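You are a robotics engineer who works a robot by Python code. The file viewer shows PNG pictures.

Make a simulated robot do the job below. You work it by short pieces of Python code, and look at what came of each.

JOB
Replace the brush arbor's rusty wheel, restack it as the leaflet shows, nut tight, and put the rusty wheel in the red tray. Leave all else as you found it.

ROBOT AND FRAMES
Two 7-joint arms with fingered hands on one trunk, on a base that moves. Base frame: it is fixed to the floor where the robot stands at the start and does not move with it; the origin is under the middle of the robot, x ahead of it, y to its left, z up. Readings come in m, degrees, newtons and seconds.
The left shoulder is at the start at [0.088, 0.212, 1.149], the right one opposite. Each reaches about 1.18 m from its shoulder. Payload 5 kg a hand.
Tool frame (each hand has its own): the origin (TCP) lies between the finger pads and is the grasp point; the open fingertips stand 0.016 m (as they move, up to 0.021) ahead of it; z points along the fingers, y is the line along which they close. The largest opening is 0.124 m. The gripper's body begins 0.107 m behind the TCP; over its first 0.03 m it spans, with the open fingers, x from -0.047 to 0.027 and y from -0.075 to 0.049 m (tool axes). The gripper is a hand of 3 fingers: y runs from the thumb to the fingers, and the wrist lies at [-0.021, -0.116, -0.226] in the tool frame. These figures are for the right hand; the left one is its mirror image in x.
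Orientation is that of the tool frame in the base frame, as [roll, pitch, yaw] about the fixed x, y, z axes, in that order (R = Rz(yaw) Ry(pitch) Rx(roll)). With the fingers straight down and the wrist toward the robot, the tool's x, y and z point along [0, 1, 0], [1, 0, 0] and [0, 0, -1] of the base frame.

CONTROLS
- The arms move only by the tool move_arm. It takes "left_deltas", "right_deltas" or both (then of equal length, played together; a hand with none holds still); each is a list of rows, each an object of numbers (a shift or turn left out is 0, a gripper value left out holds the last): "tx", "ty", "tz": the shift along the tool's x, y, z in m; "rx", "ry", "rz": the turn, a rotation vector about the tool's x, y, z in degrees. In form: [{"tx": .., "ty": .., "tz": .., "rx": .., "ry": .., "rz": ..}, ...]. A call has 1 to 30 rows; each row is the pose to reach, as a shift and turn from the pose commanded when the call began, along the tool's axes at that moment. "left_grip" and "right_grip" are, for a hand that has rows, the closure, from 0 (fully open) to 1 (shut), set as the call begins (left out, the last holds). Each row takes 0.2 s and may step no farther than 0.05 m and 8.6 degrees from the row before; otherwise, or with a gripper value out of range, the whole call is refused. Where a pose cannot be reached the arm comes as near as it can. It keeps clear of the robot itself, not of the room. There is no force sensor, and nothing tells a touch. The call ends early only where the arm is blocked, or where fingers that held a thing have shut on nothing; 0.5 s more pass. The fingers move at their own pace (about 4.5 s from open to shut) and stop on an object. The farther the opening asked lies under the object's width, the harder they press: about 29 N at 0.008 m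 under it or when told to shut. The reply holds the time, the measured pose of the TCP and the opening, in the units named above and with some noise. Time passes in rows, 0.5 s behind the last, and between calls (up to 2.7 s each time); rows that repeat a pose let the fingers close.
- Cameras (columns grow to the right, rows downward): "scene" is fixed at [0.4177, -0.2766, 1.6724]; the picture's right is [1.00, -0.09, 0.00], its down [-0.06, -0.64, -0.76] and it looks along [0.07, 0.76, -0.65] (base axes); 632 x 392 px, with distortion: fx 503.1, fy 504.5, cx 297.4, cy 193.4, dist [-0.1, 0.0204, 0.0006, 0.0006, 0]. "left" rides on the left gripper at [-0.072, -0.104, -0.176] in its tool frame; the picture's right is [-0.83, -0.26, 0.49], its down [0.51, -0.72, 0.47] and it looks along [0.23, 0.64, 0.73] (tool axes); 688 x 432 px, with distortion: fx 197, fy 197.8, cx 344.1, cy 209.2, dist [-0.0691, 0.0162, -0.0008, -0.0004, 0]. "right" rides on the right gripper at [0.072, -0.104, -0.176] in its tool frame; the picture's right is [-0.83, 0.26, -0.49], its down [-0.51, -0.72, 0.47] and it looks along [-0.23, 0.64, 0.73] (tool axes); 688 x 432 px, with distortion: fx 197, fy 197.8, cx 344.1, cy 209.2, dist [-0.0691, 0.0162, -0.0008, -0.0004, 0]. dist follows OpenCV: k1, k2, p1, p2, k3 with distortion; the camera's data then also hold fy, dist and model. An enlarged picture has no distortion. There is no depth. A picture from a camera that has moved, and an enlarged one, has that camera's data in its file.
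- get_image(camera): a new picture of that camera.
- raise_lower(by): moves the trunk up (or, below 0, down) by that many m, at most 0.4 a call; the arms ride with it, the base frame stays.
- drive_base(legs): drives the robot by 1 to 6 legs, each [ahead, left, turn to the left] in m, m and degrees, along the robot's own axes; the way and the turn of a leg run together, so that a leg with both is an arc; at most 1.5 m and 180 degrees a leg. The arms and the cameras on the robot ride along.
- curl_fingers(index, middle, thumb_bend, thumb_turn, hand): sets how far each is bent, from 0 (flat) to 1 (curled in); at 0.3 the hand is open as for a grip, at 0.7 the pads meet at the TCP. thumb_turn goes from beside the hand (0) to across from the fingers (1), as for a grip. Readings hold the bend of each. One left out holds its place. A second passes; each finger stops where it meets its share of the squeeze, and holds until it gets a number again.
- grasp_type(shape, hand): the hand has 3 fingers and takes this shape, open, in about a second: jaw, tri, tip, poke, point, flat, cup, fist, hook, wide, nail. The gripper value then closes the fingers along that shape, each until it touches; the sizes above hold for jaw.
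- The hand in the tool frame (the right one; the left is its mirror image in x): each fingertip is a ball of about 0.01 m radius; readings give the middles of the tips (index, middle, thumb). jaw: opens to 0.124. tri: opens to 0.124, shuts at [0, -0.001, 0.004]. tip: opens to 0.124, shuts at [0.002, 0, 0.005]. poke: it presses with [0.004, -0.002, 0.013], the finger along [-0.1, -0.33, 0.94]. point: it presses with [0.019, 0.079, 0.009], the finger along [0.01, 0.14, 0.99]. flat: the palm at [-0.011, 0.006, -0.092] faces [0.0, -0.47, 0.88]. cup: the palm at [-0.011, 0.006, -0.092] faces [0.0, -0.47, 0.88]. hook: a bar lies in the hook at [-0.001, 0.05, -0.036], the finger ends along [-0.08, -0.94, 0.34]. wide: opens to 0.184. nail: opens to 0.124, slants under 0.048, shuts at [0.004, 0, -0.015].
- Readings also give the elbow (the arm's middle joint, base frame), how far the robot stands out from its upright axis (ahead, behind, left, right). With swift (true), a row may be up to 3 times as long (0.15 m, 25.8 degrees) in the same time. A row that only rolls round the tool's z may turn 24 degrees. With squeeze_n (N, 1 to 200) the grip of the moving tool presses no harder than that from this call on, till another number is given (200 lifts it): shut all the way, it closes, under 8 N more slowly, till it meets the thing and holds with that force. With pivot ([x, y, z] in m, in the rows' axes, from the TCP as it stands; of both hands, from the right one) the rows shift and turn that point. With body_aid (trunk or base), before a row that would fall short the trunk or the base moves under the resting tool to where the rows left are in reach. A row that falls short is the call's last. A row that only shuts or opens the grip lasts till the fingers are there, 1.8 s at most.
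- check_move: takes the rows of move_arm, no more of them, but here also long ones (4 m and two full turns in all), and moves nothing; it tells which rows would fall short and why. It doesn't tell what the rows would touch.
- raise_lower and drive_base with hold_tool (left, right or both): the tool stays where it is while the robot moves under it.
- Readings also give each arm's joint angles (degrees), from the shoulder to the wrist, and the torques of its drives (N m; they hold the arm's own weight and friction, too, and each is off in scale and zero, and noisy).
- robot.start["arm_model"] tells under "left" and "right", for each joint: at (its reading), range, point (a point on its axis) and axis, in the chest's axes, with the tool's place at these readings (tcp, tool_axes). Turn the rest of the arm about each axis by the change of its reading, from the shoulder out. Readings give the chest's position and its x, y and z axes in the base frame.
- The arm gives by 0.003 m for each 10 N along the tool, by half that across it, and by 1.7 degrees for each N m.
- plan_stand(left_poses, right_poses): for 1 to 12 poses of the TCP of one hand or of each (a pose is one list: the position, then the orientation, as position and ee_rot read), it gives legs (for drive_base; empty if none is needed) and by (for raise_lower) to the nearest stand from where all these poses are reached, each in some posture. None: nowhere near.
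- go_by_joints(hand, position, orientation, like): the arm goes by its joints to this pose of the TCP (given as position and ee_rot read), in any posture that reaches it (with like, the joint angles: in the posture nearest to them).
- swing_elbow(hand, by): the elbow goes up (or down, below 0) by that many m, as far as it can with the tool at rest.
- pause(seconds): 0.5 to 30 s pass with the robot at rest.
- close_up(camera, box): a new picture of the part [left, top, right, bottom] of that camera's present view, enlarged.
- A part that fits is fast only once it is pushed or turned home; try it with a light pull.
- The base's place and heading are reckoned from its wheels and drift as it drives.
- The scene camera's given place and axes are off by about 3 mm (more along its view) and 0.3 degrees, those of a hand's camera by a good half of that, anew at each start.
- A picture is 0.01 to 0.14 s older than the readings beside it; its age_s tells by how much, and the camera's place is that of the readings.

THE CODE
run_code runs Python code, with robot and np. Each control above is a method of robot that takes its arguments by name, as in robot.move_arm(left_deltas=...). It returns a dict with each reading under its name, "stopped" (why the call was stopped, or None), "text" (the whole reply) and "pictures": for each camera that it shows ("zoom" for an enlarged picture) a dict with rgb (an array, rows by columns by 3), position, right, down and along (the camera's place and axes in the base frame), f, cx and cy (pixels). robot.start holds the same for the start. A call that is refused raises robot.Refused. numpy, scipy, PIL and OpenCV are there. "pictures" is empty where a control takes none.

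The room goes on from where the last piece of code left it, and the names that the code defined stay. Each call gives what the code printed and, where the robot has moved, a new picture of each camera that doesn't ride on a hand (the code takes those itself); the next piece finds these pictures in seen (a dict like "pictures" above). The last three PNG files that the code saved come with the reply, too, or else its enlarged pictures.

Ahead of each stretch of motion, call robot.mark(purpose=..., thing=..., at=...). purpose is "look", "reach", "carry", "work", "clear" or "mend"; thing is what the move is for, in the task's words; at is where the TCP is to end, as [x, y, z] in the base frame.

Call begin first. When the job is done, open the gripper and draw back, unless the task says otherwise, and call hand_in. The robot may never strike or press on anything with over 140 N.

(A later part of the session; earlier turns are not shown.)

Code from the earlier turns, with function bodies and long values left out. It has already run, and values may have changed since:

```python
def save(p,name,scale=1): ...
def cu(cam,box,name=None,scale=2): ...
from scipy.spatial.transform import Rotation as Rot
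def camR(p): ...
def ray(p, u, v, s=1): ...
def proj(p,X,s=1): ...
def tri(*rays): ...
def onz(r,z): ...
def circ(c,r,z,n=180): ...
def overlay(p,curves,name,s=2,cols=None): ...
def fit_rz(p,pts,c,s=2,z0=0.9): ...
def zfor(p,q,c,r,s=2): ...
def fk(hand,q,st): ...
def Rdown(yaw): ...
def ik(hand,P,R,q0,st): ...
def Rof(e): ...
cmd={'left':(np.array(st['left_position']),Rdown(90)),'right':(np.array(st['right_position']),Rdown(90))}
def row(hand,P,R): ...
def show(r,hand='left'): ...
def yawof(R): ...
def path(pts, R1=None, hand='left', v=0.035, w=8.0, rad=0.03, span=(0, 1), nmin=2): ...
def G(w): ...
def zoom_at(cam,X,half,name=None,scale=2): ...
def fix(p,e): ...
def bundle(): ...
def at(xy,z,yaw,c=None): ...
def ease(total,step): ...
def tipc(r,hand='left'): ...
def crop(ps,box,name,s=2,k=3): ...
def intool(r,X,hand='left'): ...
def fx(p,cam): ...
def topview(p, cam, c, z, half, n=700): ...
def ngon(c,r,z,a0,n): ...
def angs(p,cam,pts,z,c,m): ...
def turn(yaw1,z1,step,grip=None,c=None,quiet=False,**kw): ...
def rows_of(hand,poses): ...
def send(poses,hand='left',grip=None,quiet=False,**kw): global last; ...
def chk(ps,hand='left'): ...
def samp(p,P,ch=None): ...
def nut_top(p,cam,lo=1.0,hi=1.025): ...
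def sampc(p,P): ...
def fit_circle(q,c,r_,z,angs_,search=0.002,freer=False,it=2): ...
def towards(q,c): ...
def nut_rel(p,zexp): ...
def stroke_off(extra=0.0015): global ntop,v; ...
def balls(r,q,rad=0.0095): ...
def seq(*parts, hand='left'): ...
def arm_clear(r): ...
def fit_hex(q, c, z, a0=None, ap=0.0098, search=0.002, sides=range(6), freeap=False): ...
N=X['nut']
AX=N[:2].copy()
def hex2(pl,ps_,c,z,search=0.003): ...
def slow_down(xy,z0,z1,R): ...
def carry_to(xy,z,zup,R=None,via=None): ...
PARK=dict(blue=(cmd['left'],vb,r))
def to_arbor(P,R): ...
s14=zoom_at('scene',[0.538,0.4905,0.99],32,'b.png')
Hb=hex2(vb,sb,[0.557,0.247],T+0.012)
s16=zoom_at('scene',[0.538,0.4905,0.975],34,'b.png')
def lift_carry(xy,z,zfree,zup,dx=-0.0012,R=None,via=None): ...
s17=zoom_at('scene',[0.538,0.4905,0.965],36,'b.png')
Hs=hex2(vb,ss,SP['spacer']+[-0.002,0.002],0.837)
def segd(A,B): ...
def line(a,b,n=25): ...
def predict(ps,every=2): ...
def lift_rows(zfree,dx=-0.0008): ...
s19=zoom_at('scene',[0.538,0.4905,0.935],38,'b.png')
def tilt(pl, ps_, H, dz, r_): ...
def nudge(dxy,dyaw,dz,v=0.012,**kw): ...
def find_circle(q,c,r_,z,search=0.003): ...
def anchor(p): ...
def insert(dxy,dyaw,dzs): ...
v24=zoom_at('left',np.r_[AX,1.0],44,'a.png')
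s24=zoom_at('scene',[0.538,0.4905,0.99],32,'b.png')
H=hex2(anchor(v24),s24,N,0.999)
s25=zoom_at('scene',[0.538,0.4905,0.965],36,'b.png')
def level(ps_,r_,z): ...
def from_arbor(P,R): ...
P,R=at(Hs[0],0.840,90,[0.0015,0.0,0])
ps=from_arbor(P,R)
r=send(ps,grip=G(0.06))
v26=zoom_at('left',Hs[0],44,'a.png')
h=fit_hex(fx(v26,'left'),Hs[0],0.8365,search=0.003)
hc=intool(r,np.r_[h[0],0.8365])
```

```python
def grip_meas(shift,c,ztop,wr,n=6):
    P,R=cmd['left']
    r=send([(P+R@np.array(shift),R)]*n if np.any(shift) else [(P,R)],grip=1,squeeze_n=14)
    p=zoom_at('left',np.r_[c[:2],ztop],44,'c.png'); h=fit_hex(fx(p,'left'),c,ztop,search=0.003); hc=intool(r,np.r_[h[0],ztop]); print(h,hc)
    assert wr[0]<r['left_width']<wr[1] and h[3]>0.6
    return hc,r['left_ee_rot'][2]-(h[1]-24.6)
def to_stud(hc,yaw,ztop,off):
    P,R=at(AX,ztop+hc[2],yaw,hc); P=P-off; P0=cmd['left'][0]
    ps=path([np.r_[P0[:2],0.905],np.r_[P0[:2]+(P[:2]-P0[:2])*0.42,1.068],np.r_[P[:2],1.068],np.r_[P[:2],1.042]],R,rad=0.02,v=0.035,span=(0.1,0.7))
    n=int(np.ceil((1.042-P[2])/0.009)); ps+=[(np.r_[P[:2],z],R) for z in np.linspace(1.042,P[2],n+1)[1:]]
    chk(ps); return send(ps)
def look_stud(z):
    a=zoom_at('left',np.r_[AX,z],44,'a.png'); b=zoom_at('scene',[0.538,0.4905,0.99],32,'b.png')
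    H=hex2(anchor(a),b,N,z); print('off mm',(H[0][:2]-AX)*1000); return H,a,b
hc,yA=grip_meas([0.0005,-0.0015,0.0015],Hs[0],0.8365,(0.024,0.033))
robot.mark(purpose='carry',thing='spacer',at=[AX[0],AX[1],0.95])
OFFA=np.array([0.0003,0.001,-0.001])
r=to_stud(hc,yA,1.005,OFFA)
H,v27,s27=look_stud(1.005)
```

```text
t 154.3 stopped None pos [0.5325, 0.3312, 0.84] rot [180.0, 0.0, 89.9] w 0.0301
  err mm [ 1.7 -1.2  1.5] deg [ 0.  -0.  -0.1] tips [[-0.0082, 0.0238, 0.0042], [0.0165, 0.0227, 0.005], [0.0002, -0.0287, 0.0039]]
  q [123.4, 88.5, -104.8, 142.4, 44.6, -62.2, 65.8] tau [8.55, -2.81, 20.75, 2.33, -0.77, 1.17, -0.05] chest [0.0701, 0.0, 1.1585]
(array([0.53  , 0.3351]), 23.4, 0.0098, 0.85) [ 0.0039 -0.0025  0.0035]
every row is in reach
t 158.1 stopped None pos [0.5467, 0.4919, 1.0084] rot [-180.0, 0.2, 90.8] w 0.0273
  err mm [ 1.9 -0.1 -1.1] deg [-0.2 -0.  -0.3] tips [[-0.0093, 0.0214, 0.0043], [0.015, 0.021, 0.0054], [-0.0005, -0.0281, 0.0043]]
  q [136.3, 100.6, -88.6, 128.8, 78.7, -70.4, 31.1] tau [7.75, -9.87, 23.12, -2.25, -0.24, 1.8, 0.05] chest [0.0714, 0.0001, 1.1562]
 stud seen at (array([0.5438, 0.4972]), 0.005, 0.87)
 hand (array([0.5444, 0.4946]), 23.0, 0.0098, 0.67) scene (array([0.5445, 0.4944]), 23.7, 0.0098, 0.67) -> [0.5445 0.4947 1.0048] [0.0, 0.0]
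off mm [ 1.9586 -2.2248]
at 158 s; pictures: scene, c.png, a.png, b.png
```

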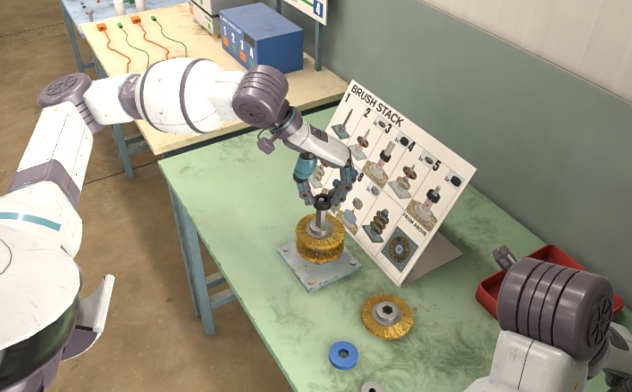

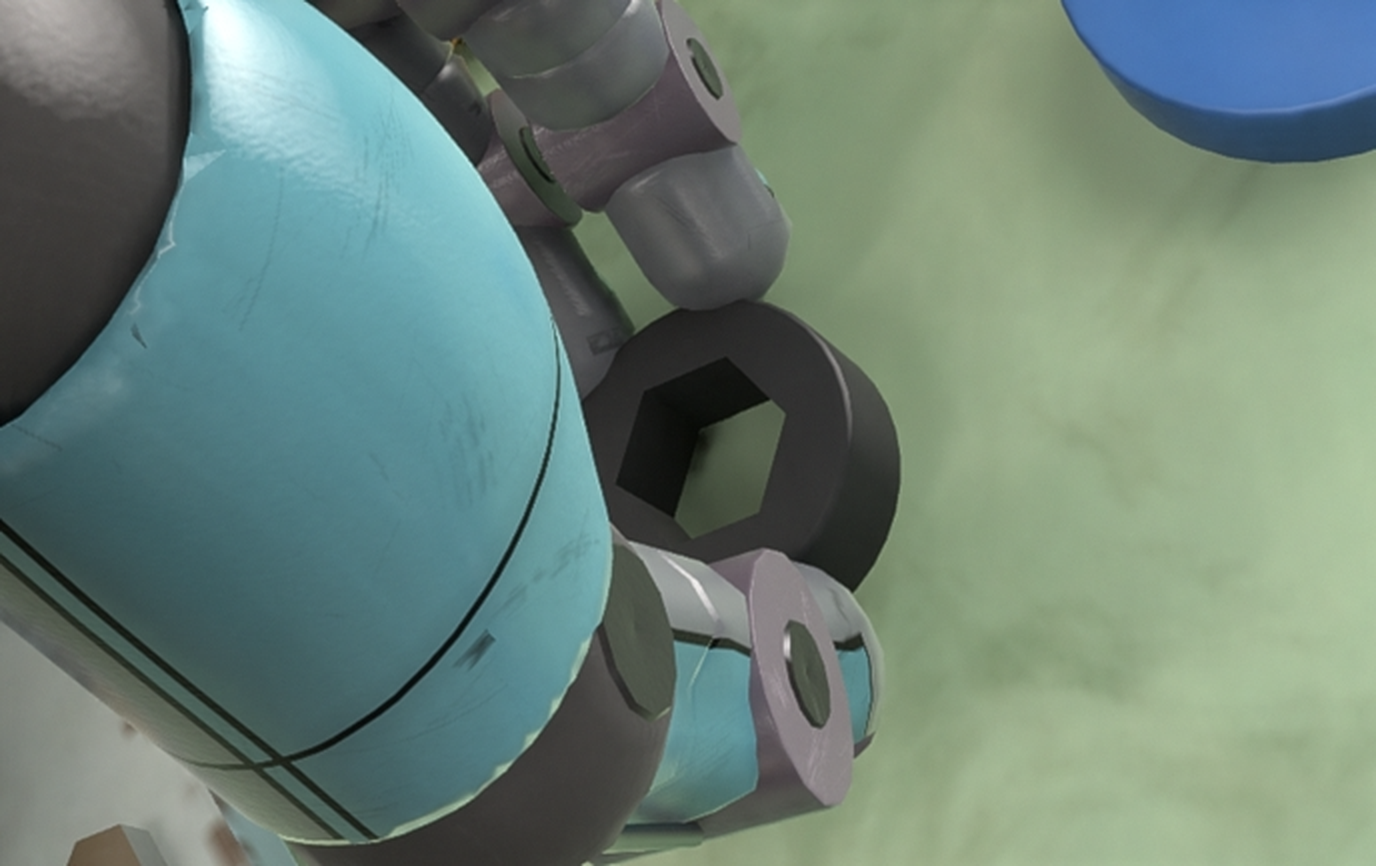

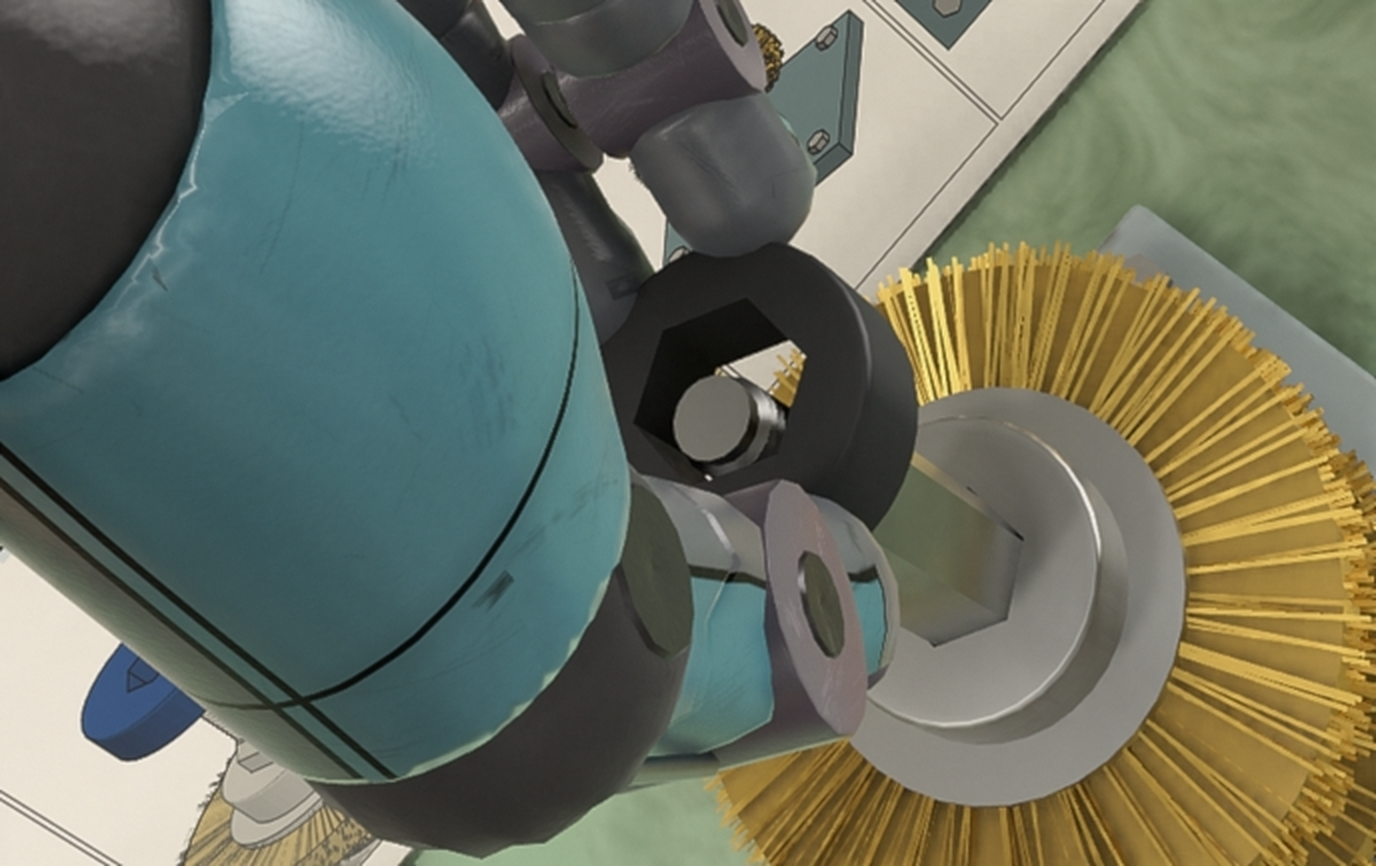

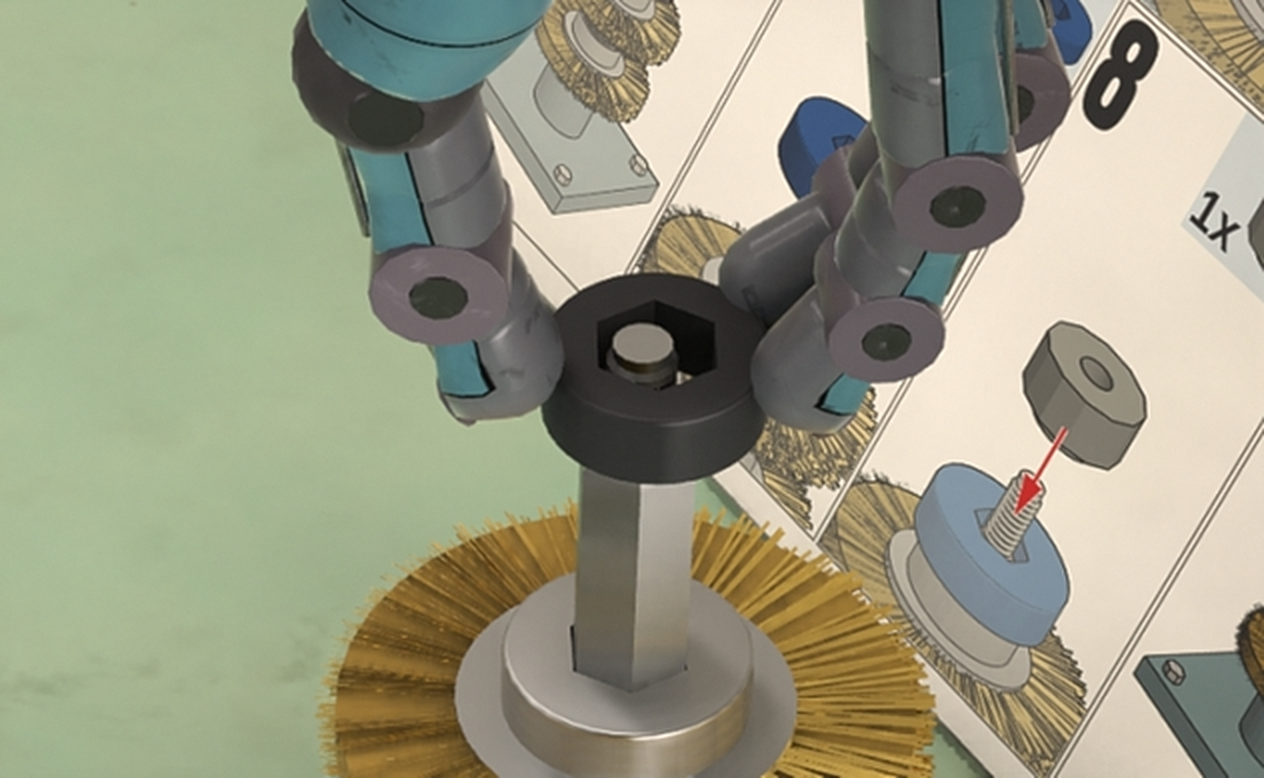

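```python
r=insert([-0.0019,0.0021],1.2,[0.0015,0.004,0.0065,0.009,0.012,0.016])
H,v28,s28=look_stud(0.989)
```

```text
t 159.7 stopped None pos [0.5447, 0.4924, 0.993] rot [-179.9, 0.2, 92.2] w 0.0263
  err mm [ 1.8 -1.7 -0.5] deg [-0.2   0.09 -0.1 ] tips [[-0.0083, 0.0227, 0.0048], [0.0167, 0.0212, 0.0059], [-0.0005, -0.0281, 0.0043]]
  q [134.9, 101.3, -89.4, 129.5, 76.7, -69.0, 32.8] tau [6.52, -8.92, 22.75, 0.06, -0.26, 1.98, 0.13] chest [0.0714, 0.0002, 1.1562]
 stud seen at (array([0.543 , 0.4968]), 0.005, 0.78)
 hand (array([0.5396, 0.4995]), 36.6, 0.0098, 0.44) scene (array([0.5426, 0.4978]), 26.1, 0.0098, 0.56) -> [0.5428 0.5019 0.9847] [0.0008, 0.0008]
off mm [0.2109 5.0159]
at 160 s; pictures: scene, a.png, b.png
```

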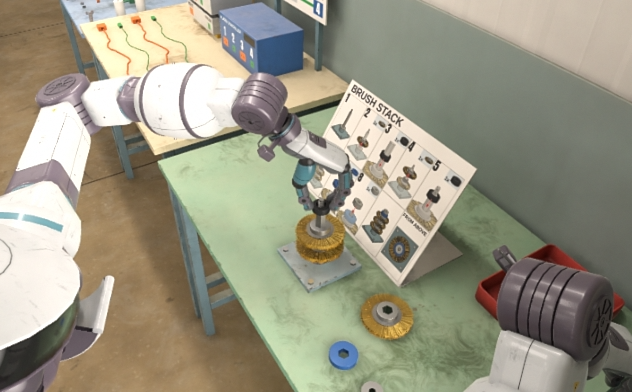

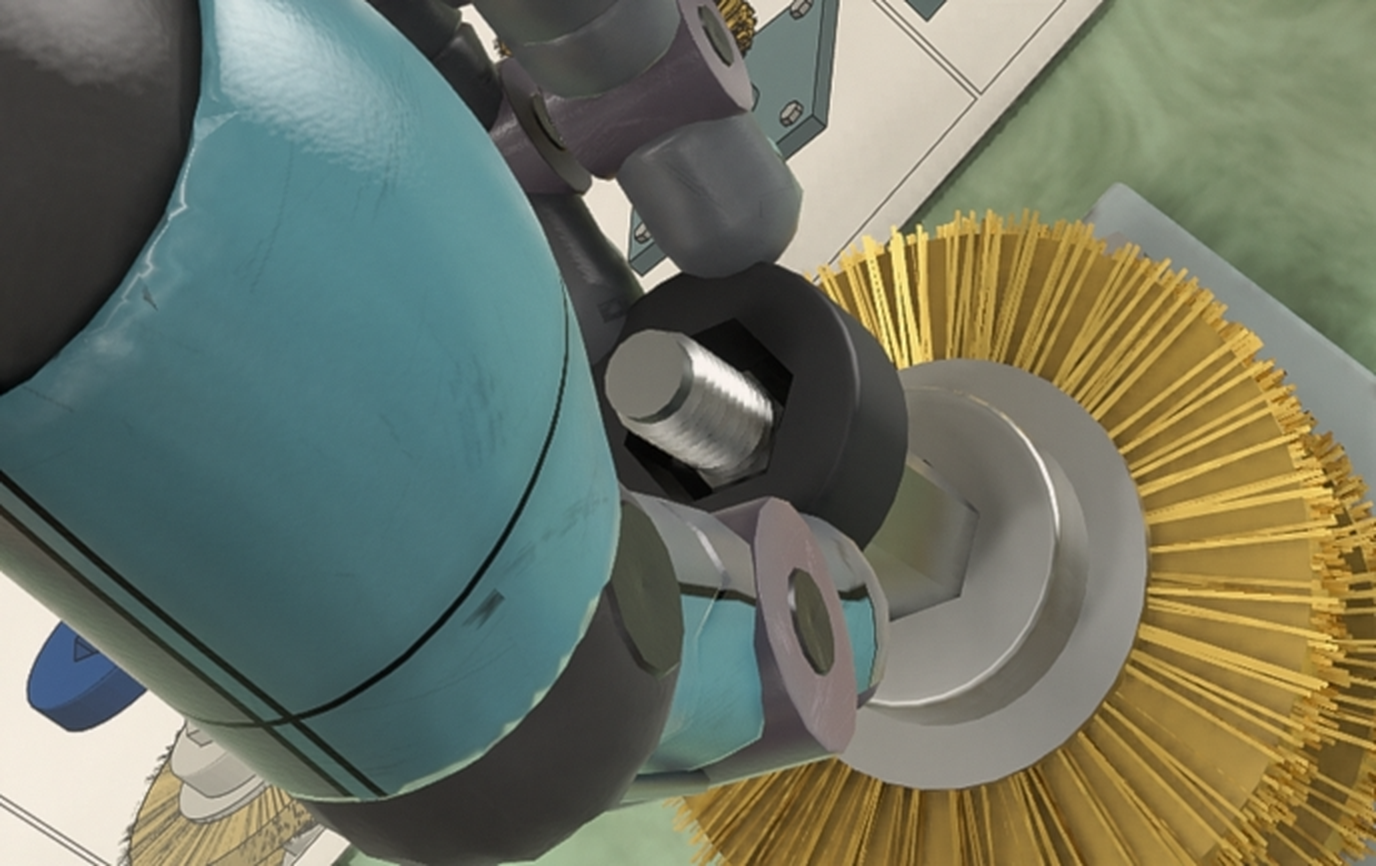

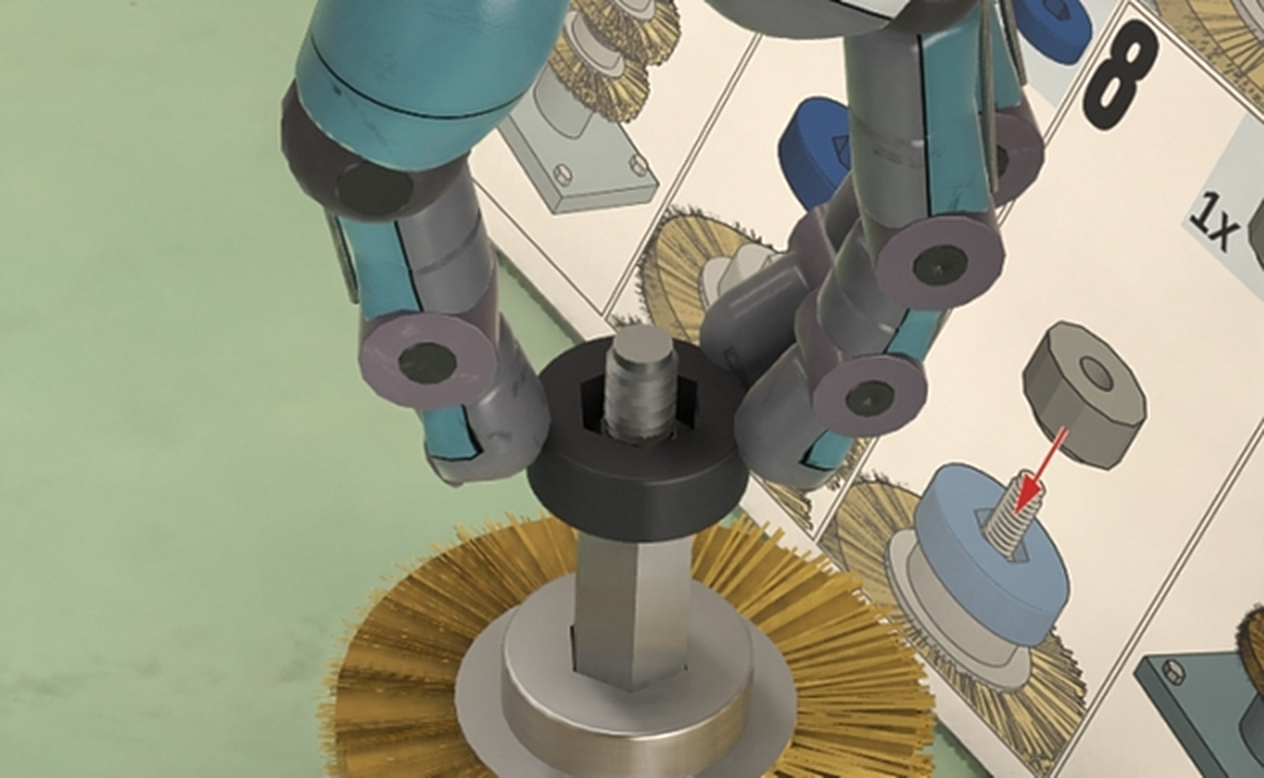

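```python
r=insert([0,0],0,[0.004,0.012,0.022,0.032,0.039,0.042])
s29=zoom_at('scene',[0.538,0.4905,0.975],34,'b.png')
lv=level(s29,0.019,0.9335); print('spacer bottom',lv,'was',level(s16,0.019,0.9335))
assert abs(lv[0]-0.9335)<0.002
sw=zoom_at('scene',[0.66,0.328,0.8467],30); Hw=hex2(PARK['wheel'][1],sw,[0.66,0.328],0.8467)
OFFT=np.array([0.001,-0.0005,-0.0003])
P,R=at(Hw[0],0.8497,90,[0.0015,0.0,0]); P=P-OFFT
robot.mark(purpose='reach',thing='top wheel',at=P.tolist())
ps=from_arbor(P,R); chk(ps)
r=send(ps,grip=G(0.062))
v30=zoom_at('left',Hw[0],44,'a.png'); h=fit_hex(fx(v30,'left'),Hw[0],0.8467,search=0.003); hc=intool(r,np.r_[h[0],0.8467]); print(h,hc)
```

```text
t 161.1 stopped None pos [0.5448, 0.4929, 0.9519] rot [-179.9, 0.2, 92.2] w 0.0261
  err mm [ 1.9 -1.2  0.4] deg [-0.2   0.09 -0.1 ] tips [[-0.0083, 0.0227, 0.0048], [0.0167, 0.0212, 0.0059], [-0.0005, -0.0281, 0.0043]]
  q [134.6, 102.1, -95.5, 130.2, 72.2, -64.3, 34.0] tau [6.81, -9.39, 23.02, -0.1, -0.21, 1.66, 0.01] chest [0.071, -0.0001, 1.158]
spacer bottom (np.float64(0.9306), 0.73) was (np.float64(0.9316), 0.43)
Traceback (most recent call last):
  File "code51", line 5, in <module>
    assert abs(lv[0]-0.9335)<0.002
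           ^^^^^^^^^^^^^^^^^^^^^^^
AssertionError
at 161 s; pictures: scene, b.png
```

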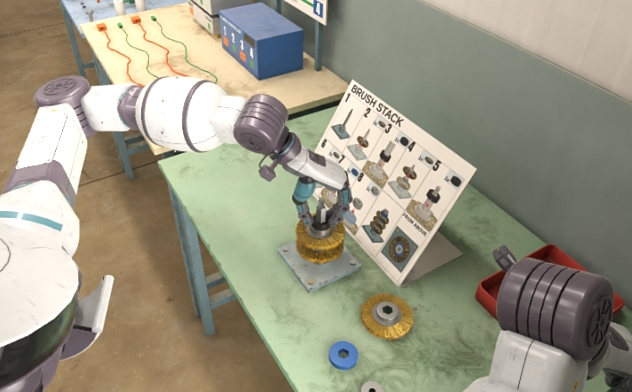

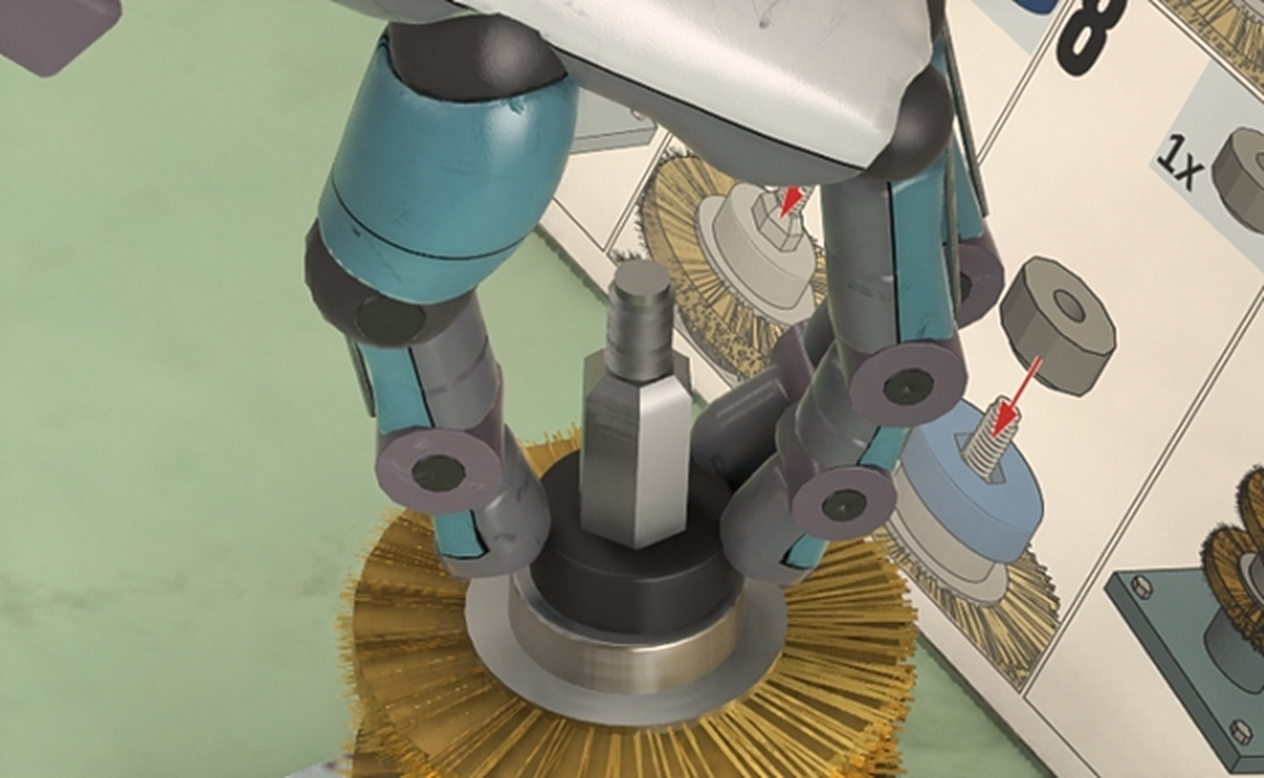

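```python
sw=zoom_at('scene',[0.66,0.328,0.8467],30); Hw=hex2(PARK['wheel'][1],sw,[0.66,0.328],0.8467)
OFFT=np.array([0.001,-0.0005,0.0])
P,R=at(Hw[0],0.8495,90,[0.0015,0.0,0]); P=P-OFFT
robot.mark(purpose='reach',thing='top wheel',at=P.tolist())
ps=from_arbor(P,R); chk(ps)
r=send(ps,grip=G(0.062))
v30=zoom_at('left',Hw[0],44,'a.png'); h=fit_hex(fx(v30,'left'),Hw[0],0.8467,search=0.003); hc=intool(r,np.r_[h[0],0.8467]); print(h,hc)
```

```text
hand (array([0.6603, 0.3277]), 24.4, 0.0098, 1.0) scene (array([0.6589, 0.3281]), 24.5, 0.0098, 1.0) -> [0.6583 0.3263 0.8496] [0.0003, 0.0003]
every row is in reach
t 165.5 stopped None pos [0.6574, 0.3253, 0.8501] rot [-179.7, -0.1, 90.1] w 0.0618
  err mm [ 0.1 -0.   0.6] deg [0.1 0.3 0.1] tips [[-0.0091, 0.041, 0.0047], [0.0145, 0.0411, 0.0053], [-0.0001, -0.0423, 0.0035]]
  q [122.2, 75.5, -98.9, 126.6, 51.7, -61.7, 62.0] tau [16.11, -1.91, 23.94, 1.37, -0.82, 1.26, 0.14] chest [0.0711, -0.0001, 1.1584]
(array([0.6605, 0.3288]), 24.0, 0.0098, 1.0) [0.0035 0.0031 0.0034]
at 166 s; pictures: scene, a.png
```

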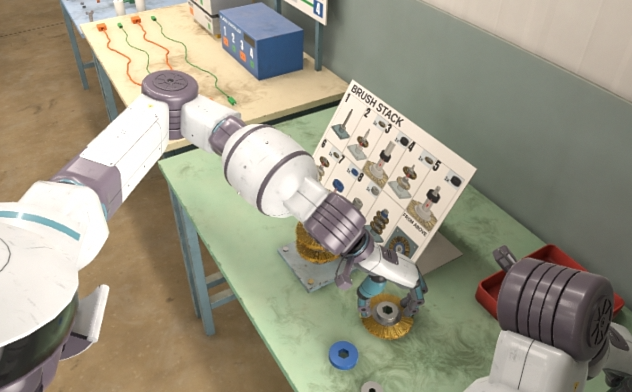

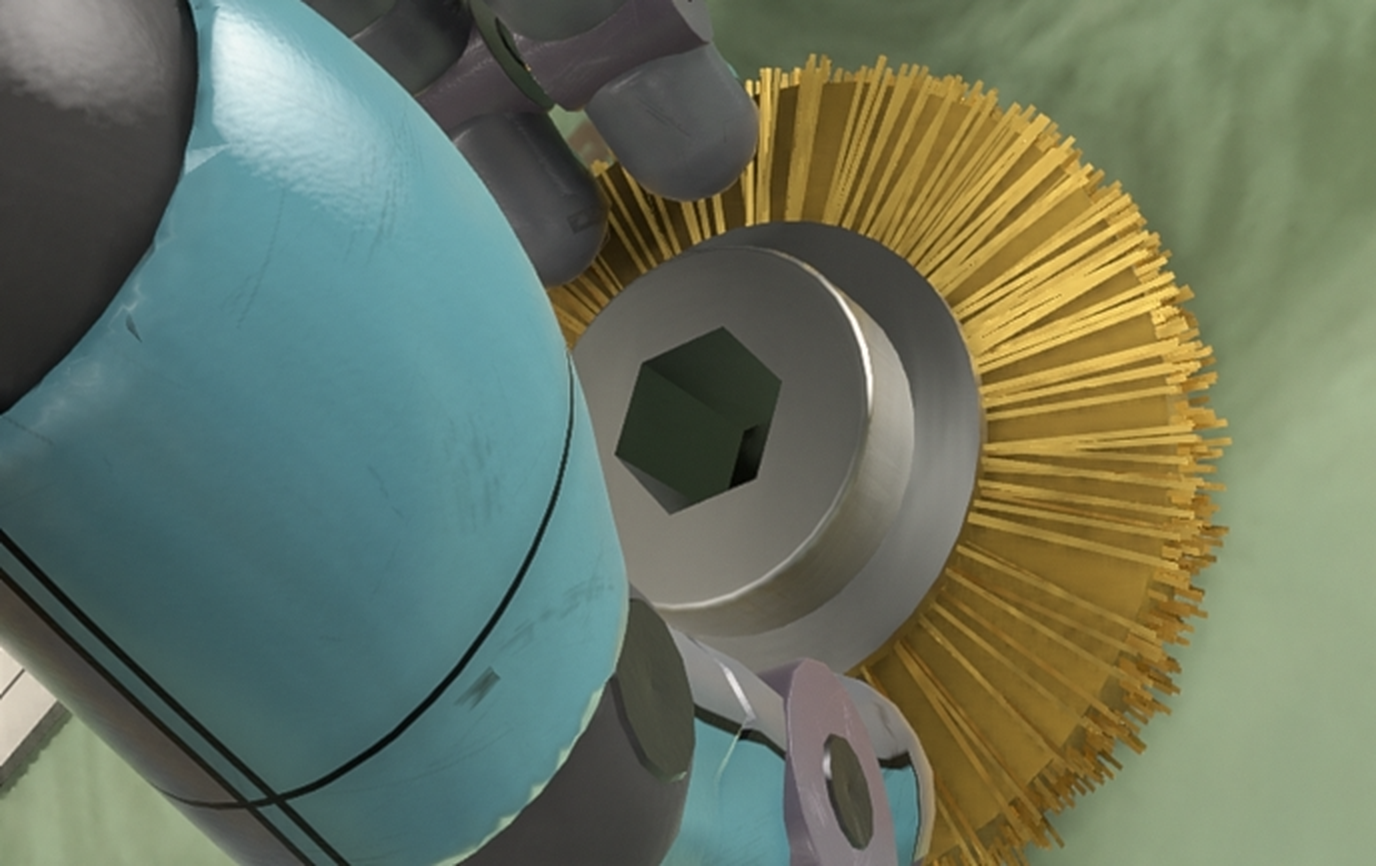

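```python
hc,yA=grip_meas([0.0012,0.0018,0.0],[0.660,0.3283],0.8472,(0.030,0.040),n=5)
robot.mark(purpose='carry',thing='top wheel',at=[AX[0],AX[1],0.976])
OFFA=np.array([0.0012,0.0003,-0.001])
r=to_stud(hc,yA,1.0115,OFFA)
H,v31,s31=look_stud(1.0115)
```

```text
t 167.0 stopped None pos [0.6586, 0.3274, 0.8492] rot [-180.0, 0.0, 90.2] w 0.0363
  err mm [-0.5  0.9 -0.3] deg [-0.   0.   0.2] tips [[-0.009, 0.0278, 0.0055], [0.016, 0.0247, 0.0044], [-0.0005, -0.0313, 0.0045]]
  q [122.1, 75.5, -98.8, 126.3, 51.6, -61.3, 61.8] tau [15.12, -1.72, 22.34, 2.02, -0.31, 0.82, -0.03] chest [0.0709, -0.0001, 1.1584]
(array([0.6597, 0.3275]), 24.5, 0.0098, 1.0) [0.0001 0.0011 0.002 ]
every row is in reach
t 171.0 stopped None pos [0.5419, 0.4967, 1.0139] rot [-180.0, 0.0, 90.1] w 0.0346
  err mm [ 1.6  0.3 -0.6] deg [-0.   0.  -0.2] tips [[-0.0083, 0.0281, 0.0048], [0.0159, 0.0239, 0.0041], [-0.0003, -0.0298, 0.0039]]
  q [138.2, 101.3, -90.0, 128.6, 79.5, -70.8, 29.2] tau [8.66, -11.1, 24.97, -1.96, -0.2, 2.16, 0.13] chest [0.0718, 0.0004, 1.1594]
 stud seen at (array([0.5432, 0.4973]), 0.005, 0.96)
 hand (array([0.5414, 0.497 ]), 24.0, 0.0098, 0.91) scene (array([0.5416, 0.4962]), 24.5, 0.0098, 0.8) -> [0.5418 0.4973 1.0107] [0.0001, 0.0001]
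off mm [-0.7588  0.3788]
at 171 s; pictures: scene, c.png, a.png, b.png
```

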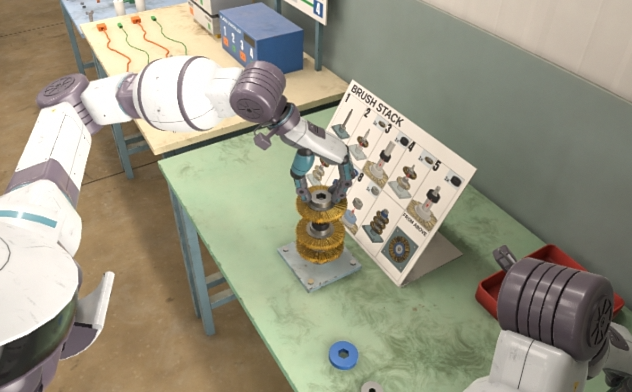

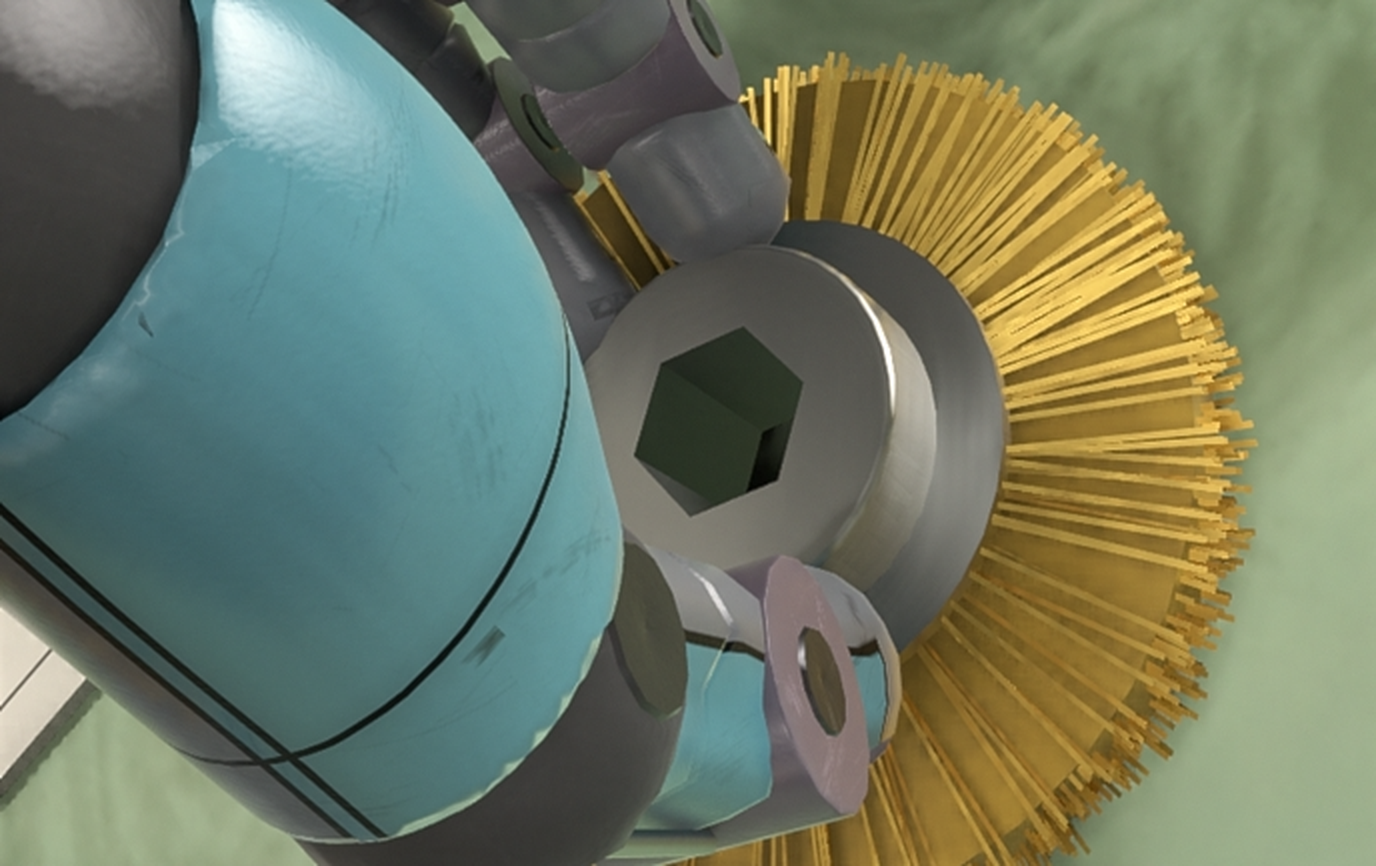

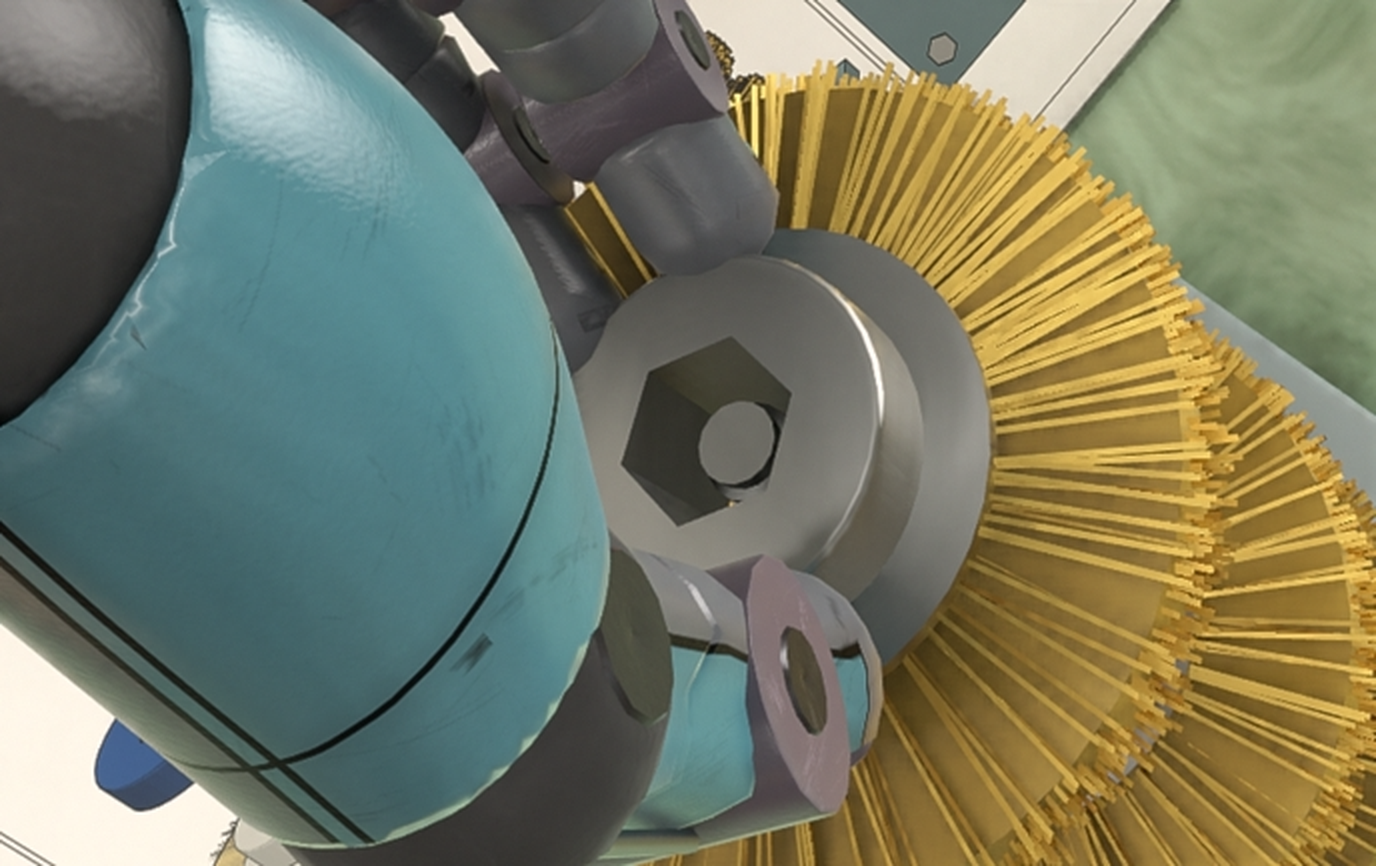

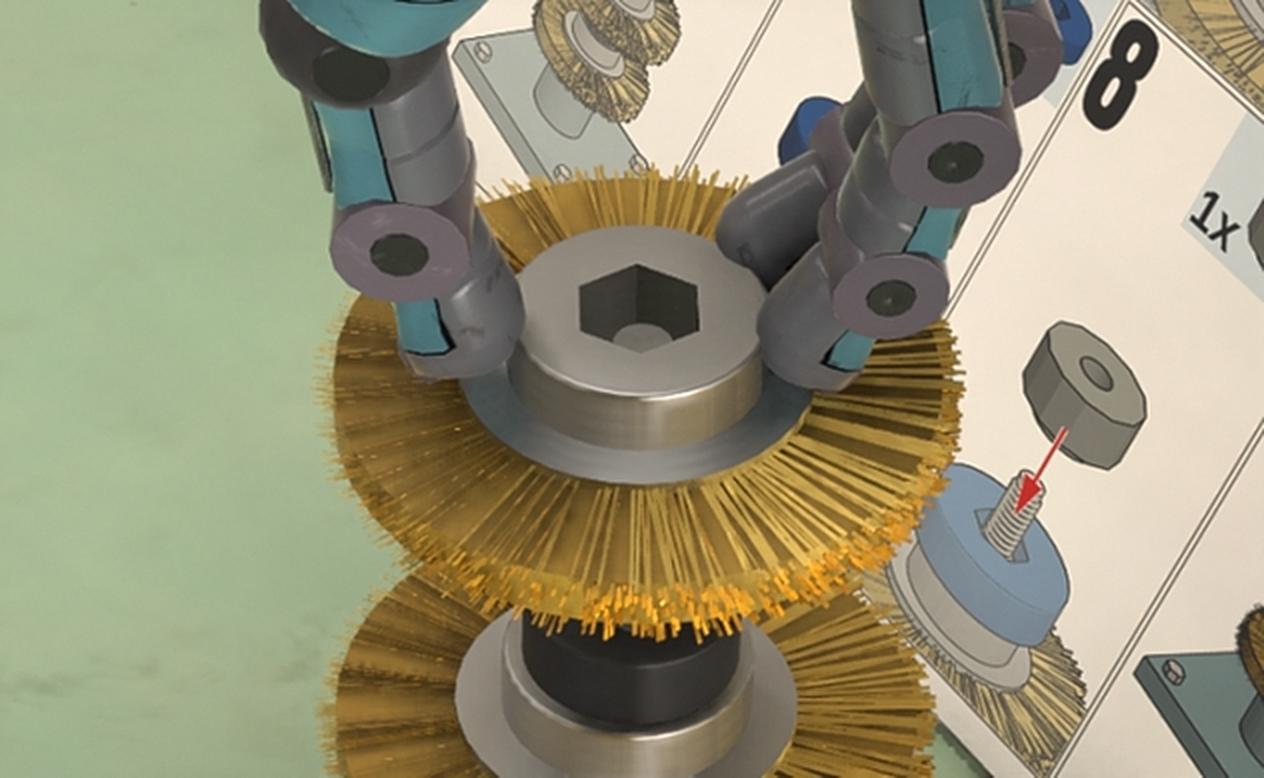

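```python
r=insert([0.0006,-0.0003],0.3,[0.001,0.003,0.006,0.010,0.014])
assert r['left_position'][2]-cmd['left'][0][2]<0.0025
r=insert([0,0],0,[0.005,0.013,0.020,0.0233])
s32=zoom_at('scene',[0.538,0.4905,0.99],32,'b.png')
lv=level(s32,0.03,0.961); print('flange level',lv)
assert abs(lv[0]-0.9614)<0.0015
P,R=at([0.557,0.2463],0.8374,90,[0.0012,0.0,0]); P=P-[0.0005,0,0]
robot.mark(purpose='reach',thing='blue flange',at=P.tolist())
ps=from_arbor(P,R); chk(ps)
r=send(ps,grip=G(0.074))
v33=zoom_at('left',Hb[0],44,'a.png'); h=fit_hex(fx(v33,'left'),Hb[0],0.8348,search=0.003); hc=intool(r,np.r_[h[0],0.8348]); print(h,hc)
```

```text
t 172.4 stopped None pos [0.5429, 0.4962, 0.9991] rot [-179.9, 0.0, 90.6] w 0.0346
  err mm [ 2.   0.1 -1.4] deg [-0.   0.1 -0. ] tips [[-0.0083, 0.0281, 0.0048], [0.0159, 0.0239, 0.0041], [-0.0003, -0.0298, 0.0039]]
  q [136.9, 101.6, -90.9, 129.0, 78.0, -69.2, 30.1] tau [7.25, -10.31, 26.74, -1.43, -0.6, 2.0, 0.05] chest [0.0718, 0.0004, 1.1594]
t 173.6 stopped None pos [0.5421, 0.4961, 0.9775] rot [-179.9, 0.0, 90.7] w 0.0339
  err mm [ 1.2 -0.   0.3] deg [-0.   0.1  0.1] tips [[-0.0093, 0.0281, 0.0057], [0.0164, 0.025, 0.0056], [-0.0003, -0.0298, 0.0039]]
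  q [137.2, 102.3, -94.1, 129.6, 75.8, -66.9, 30.6] tau [6.7, -11.76, 25.62, -0.34, -0.34, 2.09, 0.13] chest [0.072, 0.0004, 1.159]
flange level (np.float64(0.9619), 1.0)
every row is in reach
t 178.3 stopped None pos [0.558, 0.2468, 0.8383] rot [-180.0, -0.1, 90.1] w 0.0733
  err mm [1.5 1.7 0.9] deg [0.1 0.  0.1] tips [[-0.0096, 0.0468, 0.0045], [0.0156, 0.0468, 0.0049], [0.0015, -0.0481, 0.0034]]
  q [121.3, 73.8, -102.3, 142.1, 41.9, -71.3, 78.2] tau [13.96, -1.39, 20.38, 2.82, -1.1, 0.78, -0.07] chest [0.0715, 0.0006, 1.1569]
(array([0.5569, 0.2453]), 24.2, 0.0098, 0.83) [-0.0015 -0.0011  0.0035]
at 178 s; pictures: scene, b.png, a.png
```

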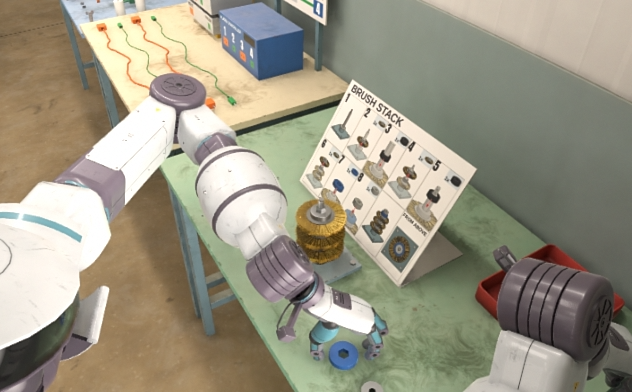

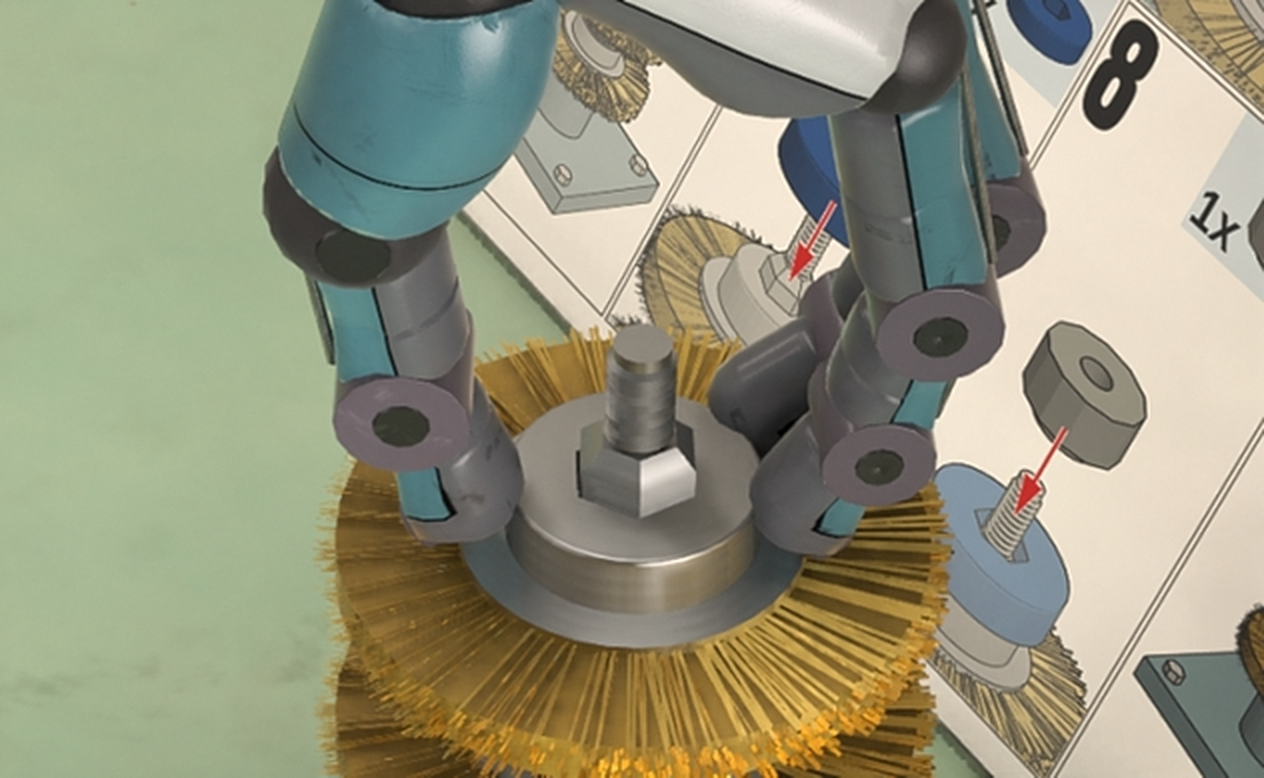

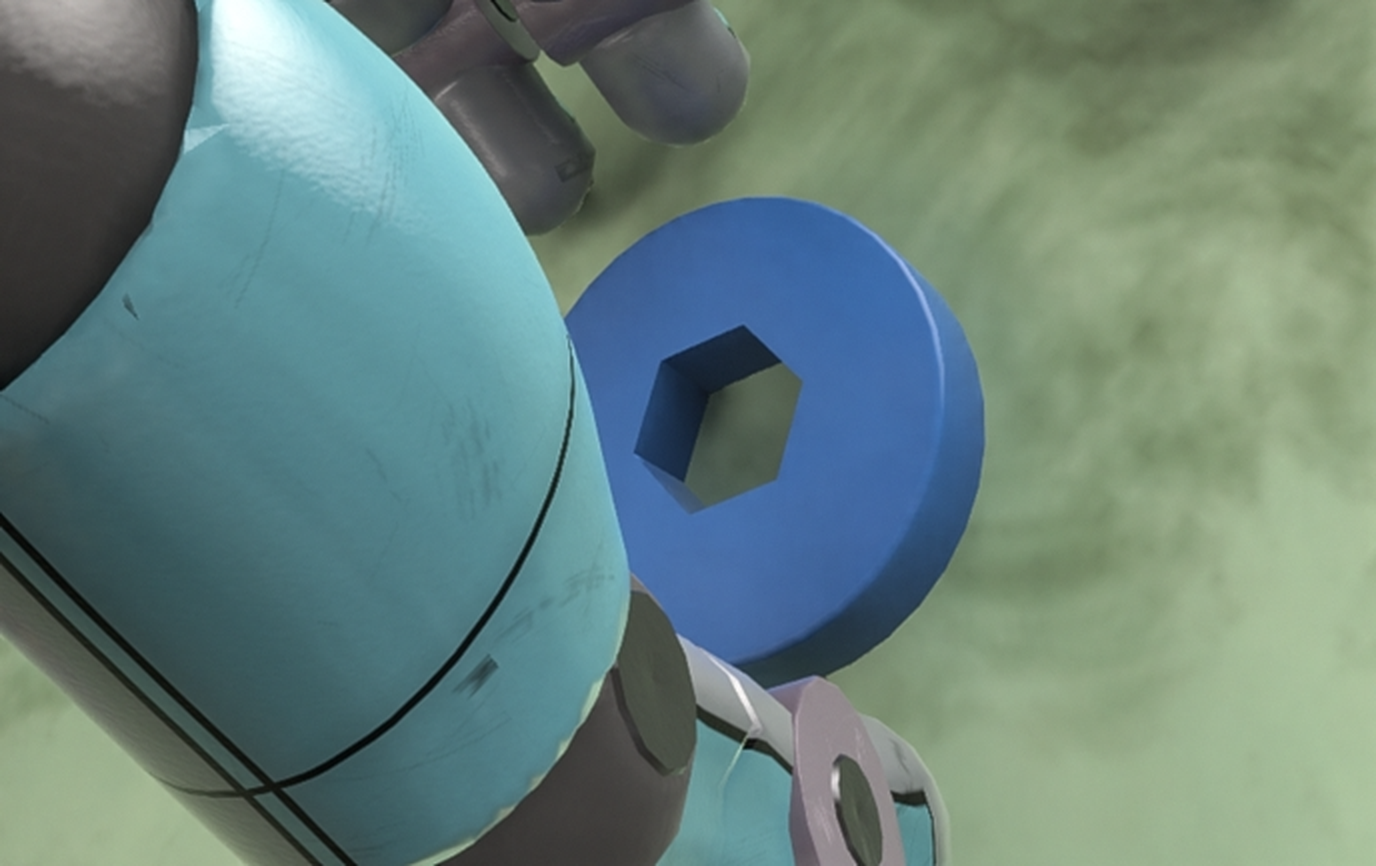

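```python
hc,yA=grip_meas([-0.0022,-0.0005,0.0009],[0.557,0.2458],0.8348,(0.042,0.052),n=5)
robot.mark(purpose='carry',thing='blue flange',at=[AX[0],AX[1],0.988])
r=to_stud(hc,yA,1.005,OFFA)
H,v34,s34=look_stud(1.005)
```

```text
t 179.9 stopped None pos [0.5561, 0.2436, 0.8365] rot [179.9, 0.0, 90.1] w 0.0491
  err mm [0.1 0.7 0. ] deg [ 0.  -0.1  0.1] tips [[-0.0086, 0.033, 0.0053], [0.0155, 0.0323, 0.0047], [0.0, -0.0373, 0.0044]]
  q [121.1, 73.6, -102.3, 142.3, 41.5, -71.5, 78.6] tau [12.93, -1.69, 19.48, 2.01, -0.66, 0.65, 0.11] chest [0.0715, 0.0006, 1.1569]
(array([0.5563, 0.2477]), 24.2, 0.0098, 0.98) [0.0041 0.0002 0.0017]
every row is in reach
t 183.9 stopped None pos [0.5414, 0.4924, 1.0072] rot [-180.0, -0.1, 90.7] w 0.0479
  err mm [ 0.2 -0.  -0.5] deg [0.1 0.  0.2] tips [[-0.0086, 0.033, 0.0053], [0.0155, 0.0323, 0.0047], [-0.0014, -0.0359, 0.0042]]
  q [137.4, 101.2, -90.2, 129.4, 78.4, -70.3, 30.8] tau [5.74, -10.81, 24.79, -1.09, -0.45, 2.1, 0.07] chest [0.0712, 0.0008, 1.159]
 stud seen at (array([0.5426, 0.4974]), 0.005, 0.98)
 hand (array([0.5412, 0.4943]), 25.0, 0.0098, 0.96) scene (array([0.5414, 0.4941]), 25.1, 0.0098, 0.96) -> [0.5414 0.4945 1.0046] [0.0, 0.0]
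off mm [-1.119 -2.399]
at 184 s; pictures: scene, c.png, a.png, b.png
```

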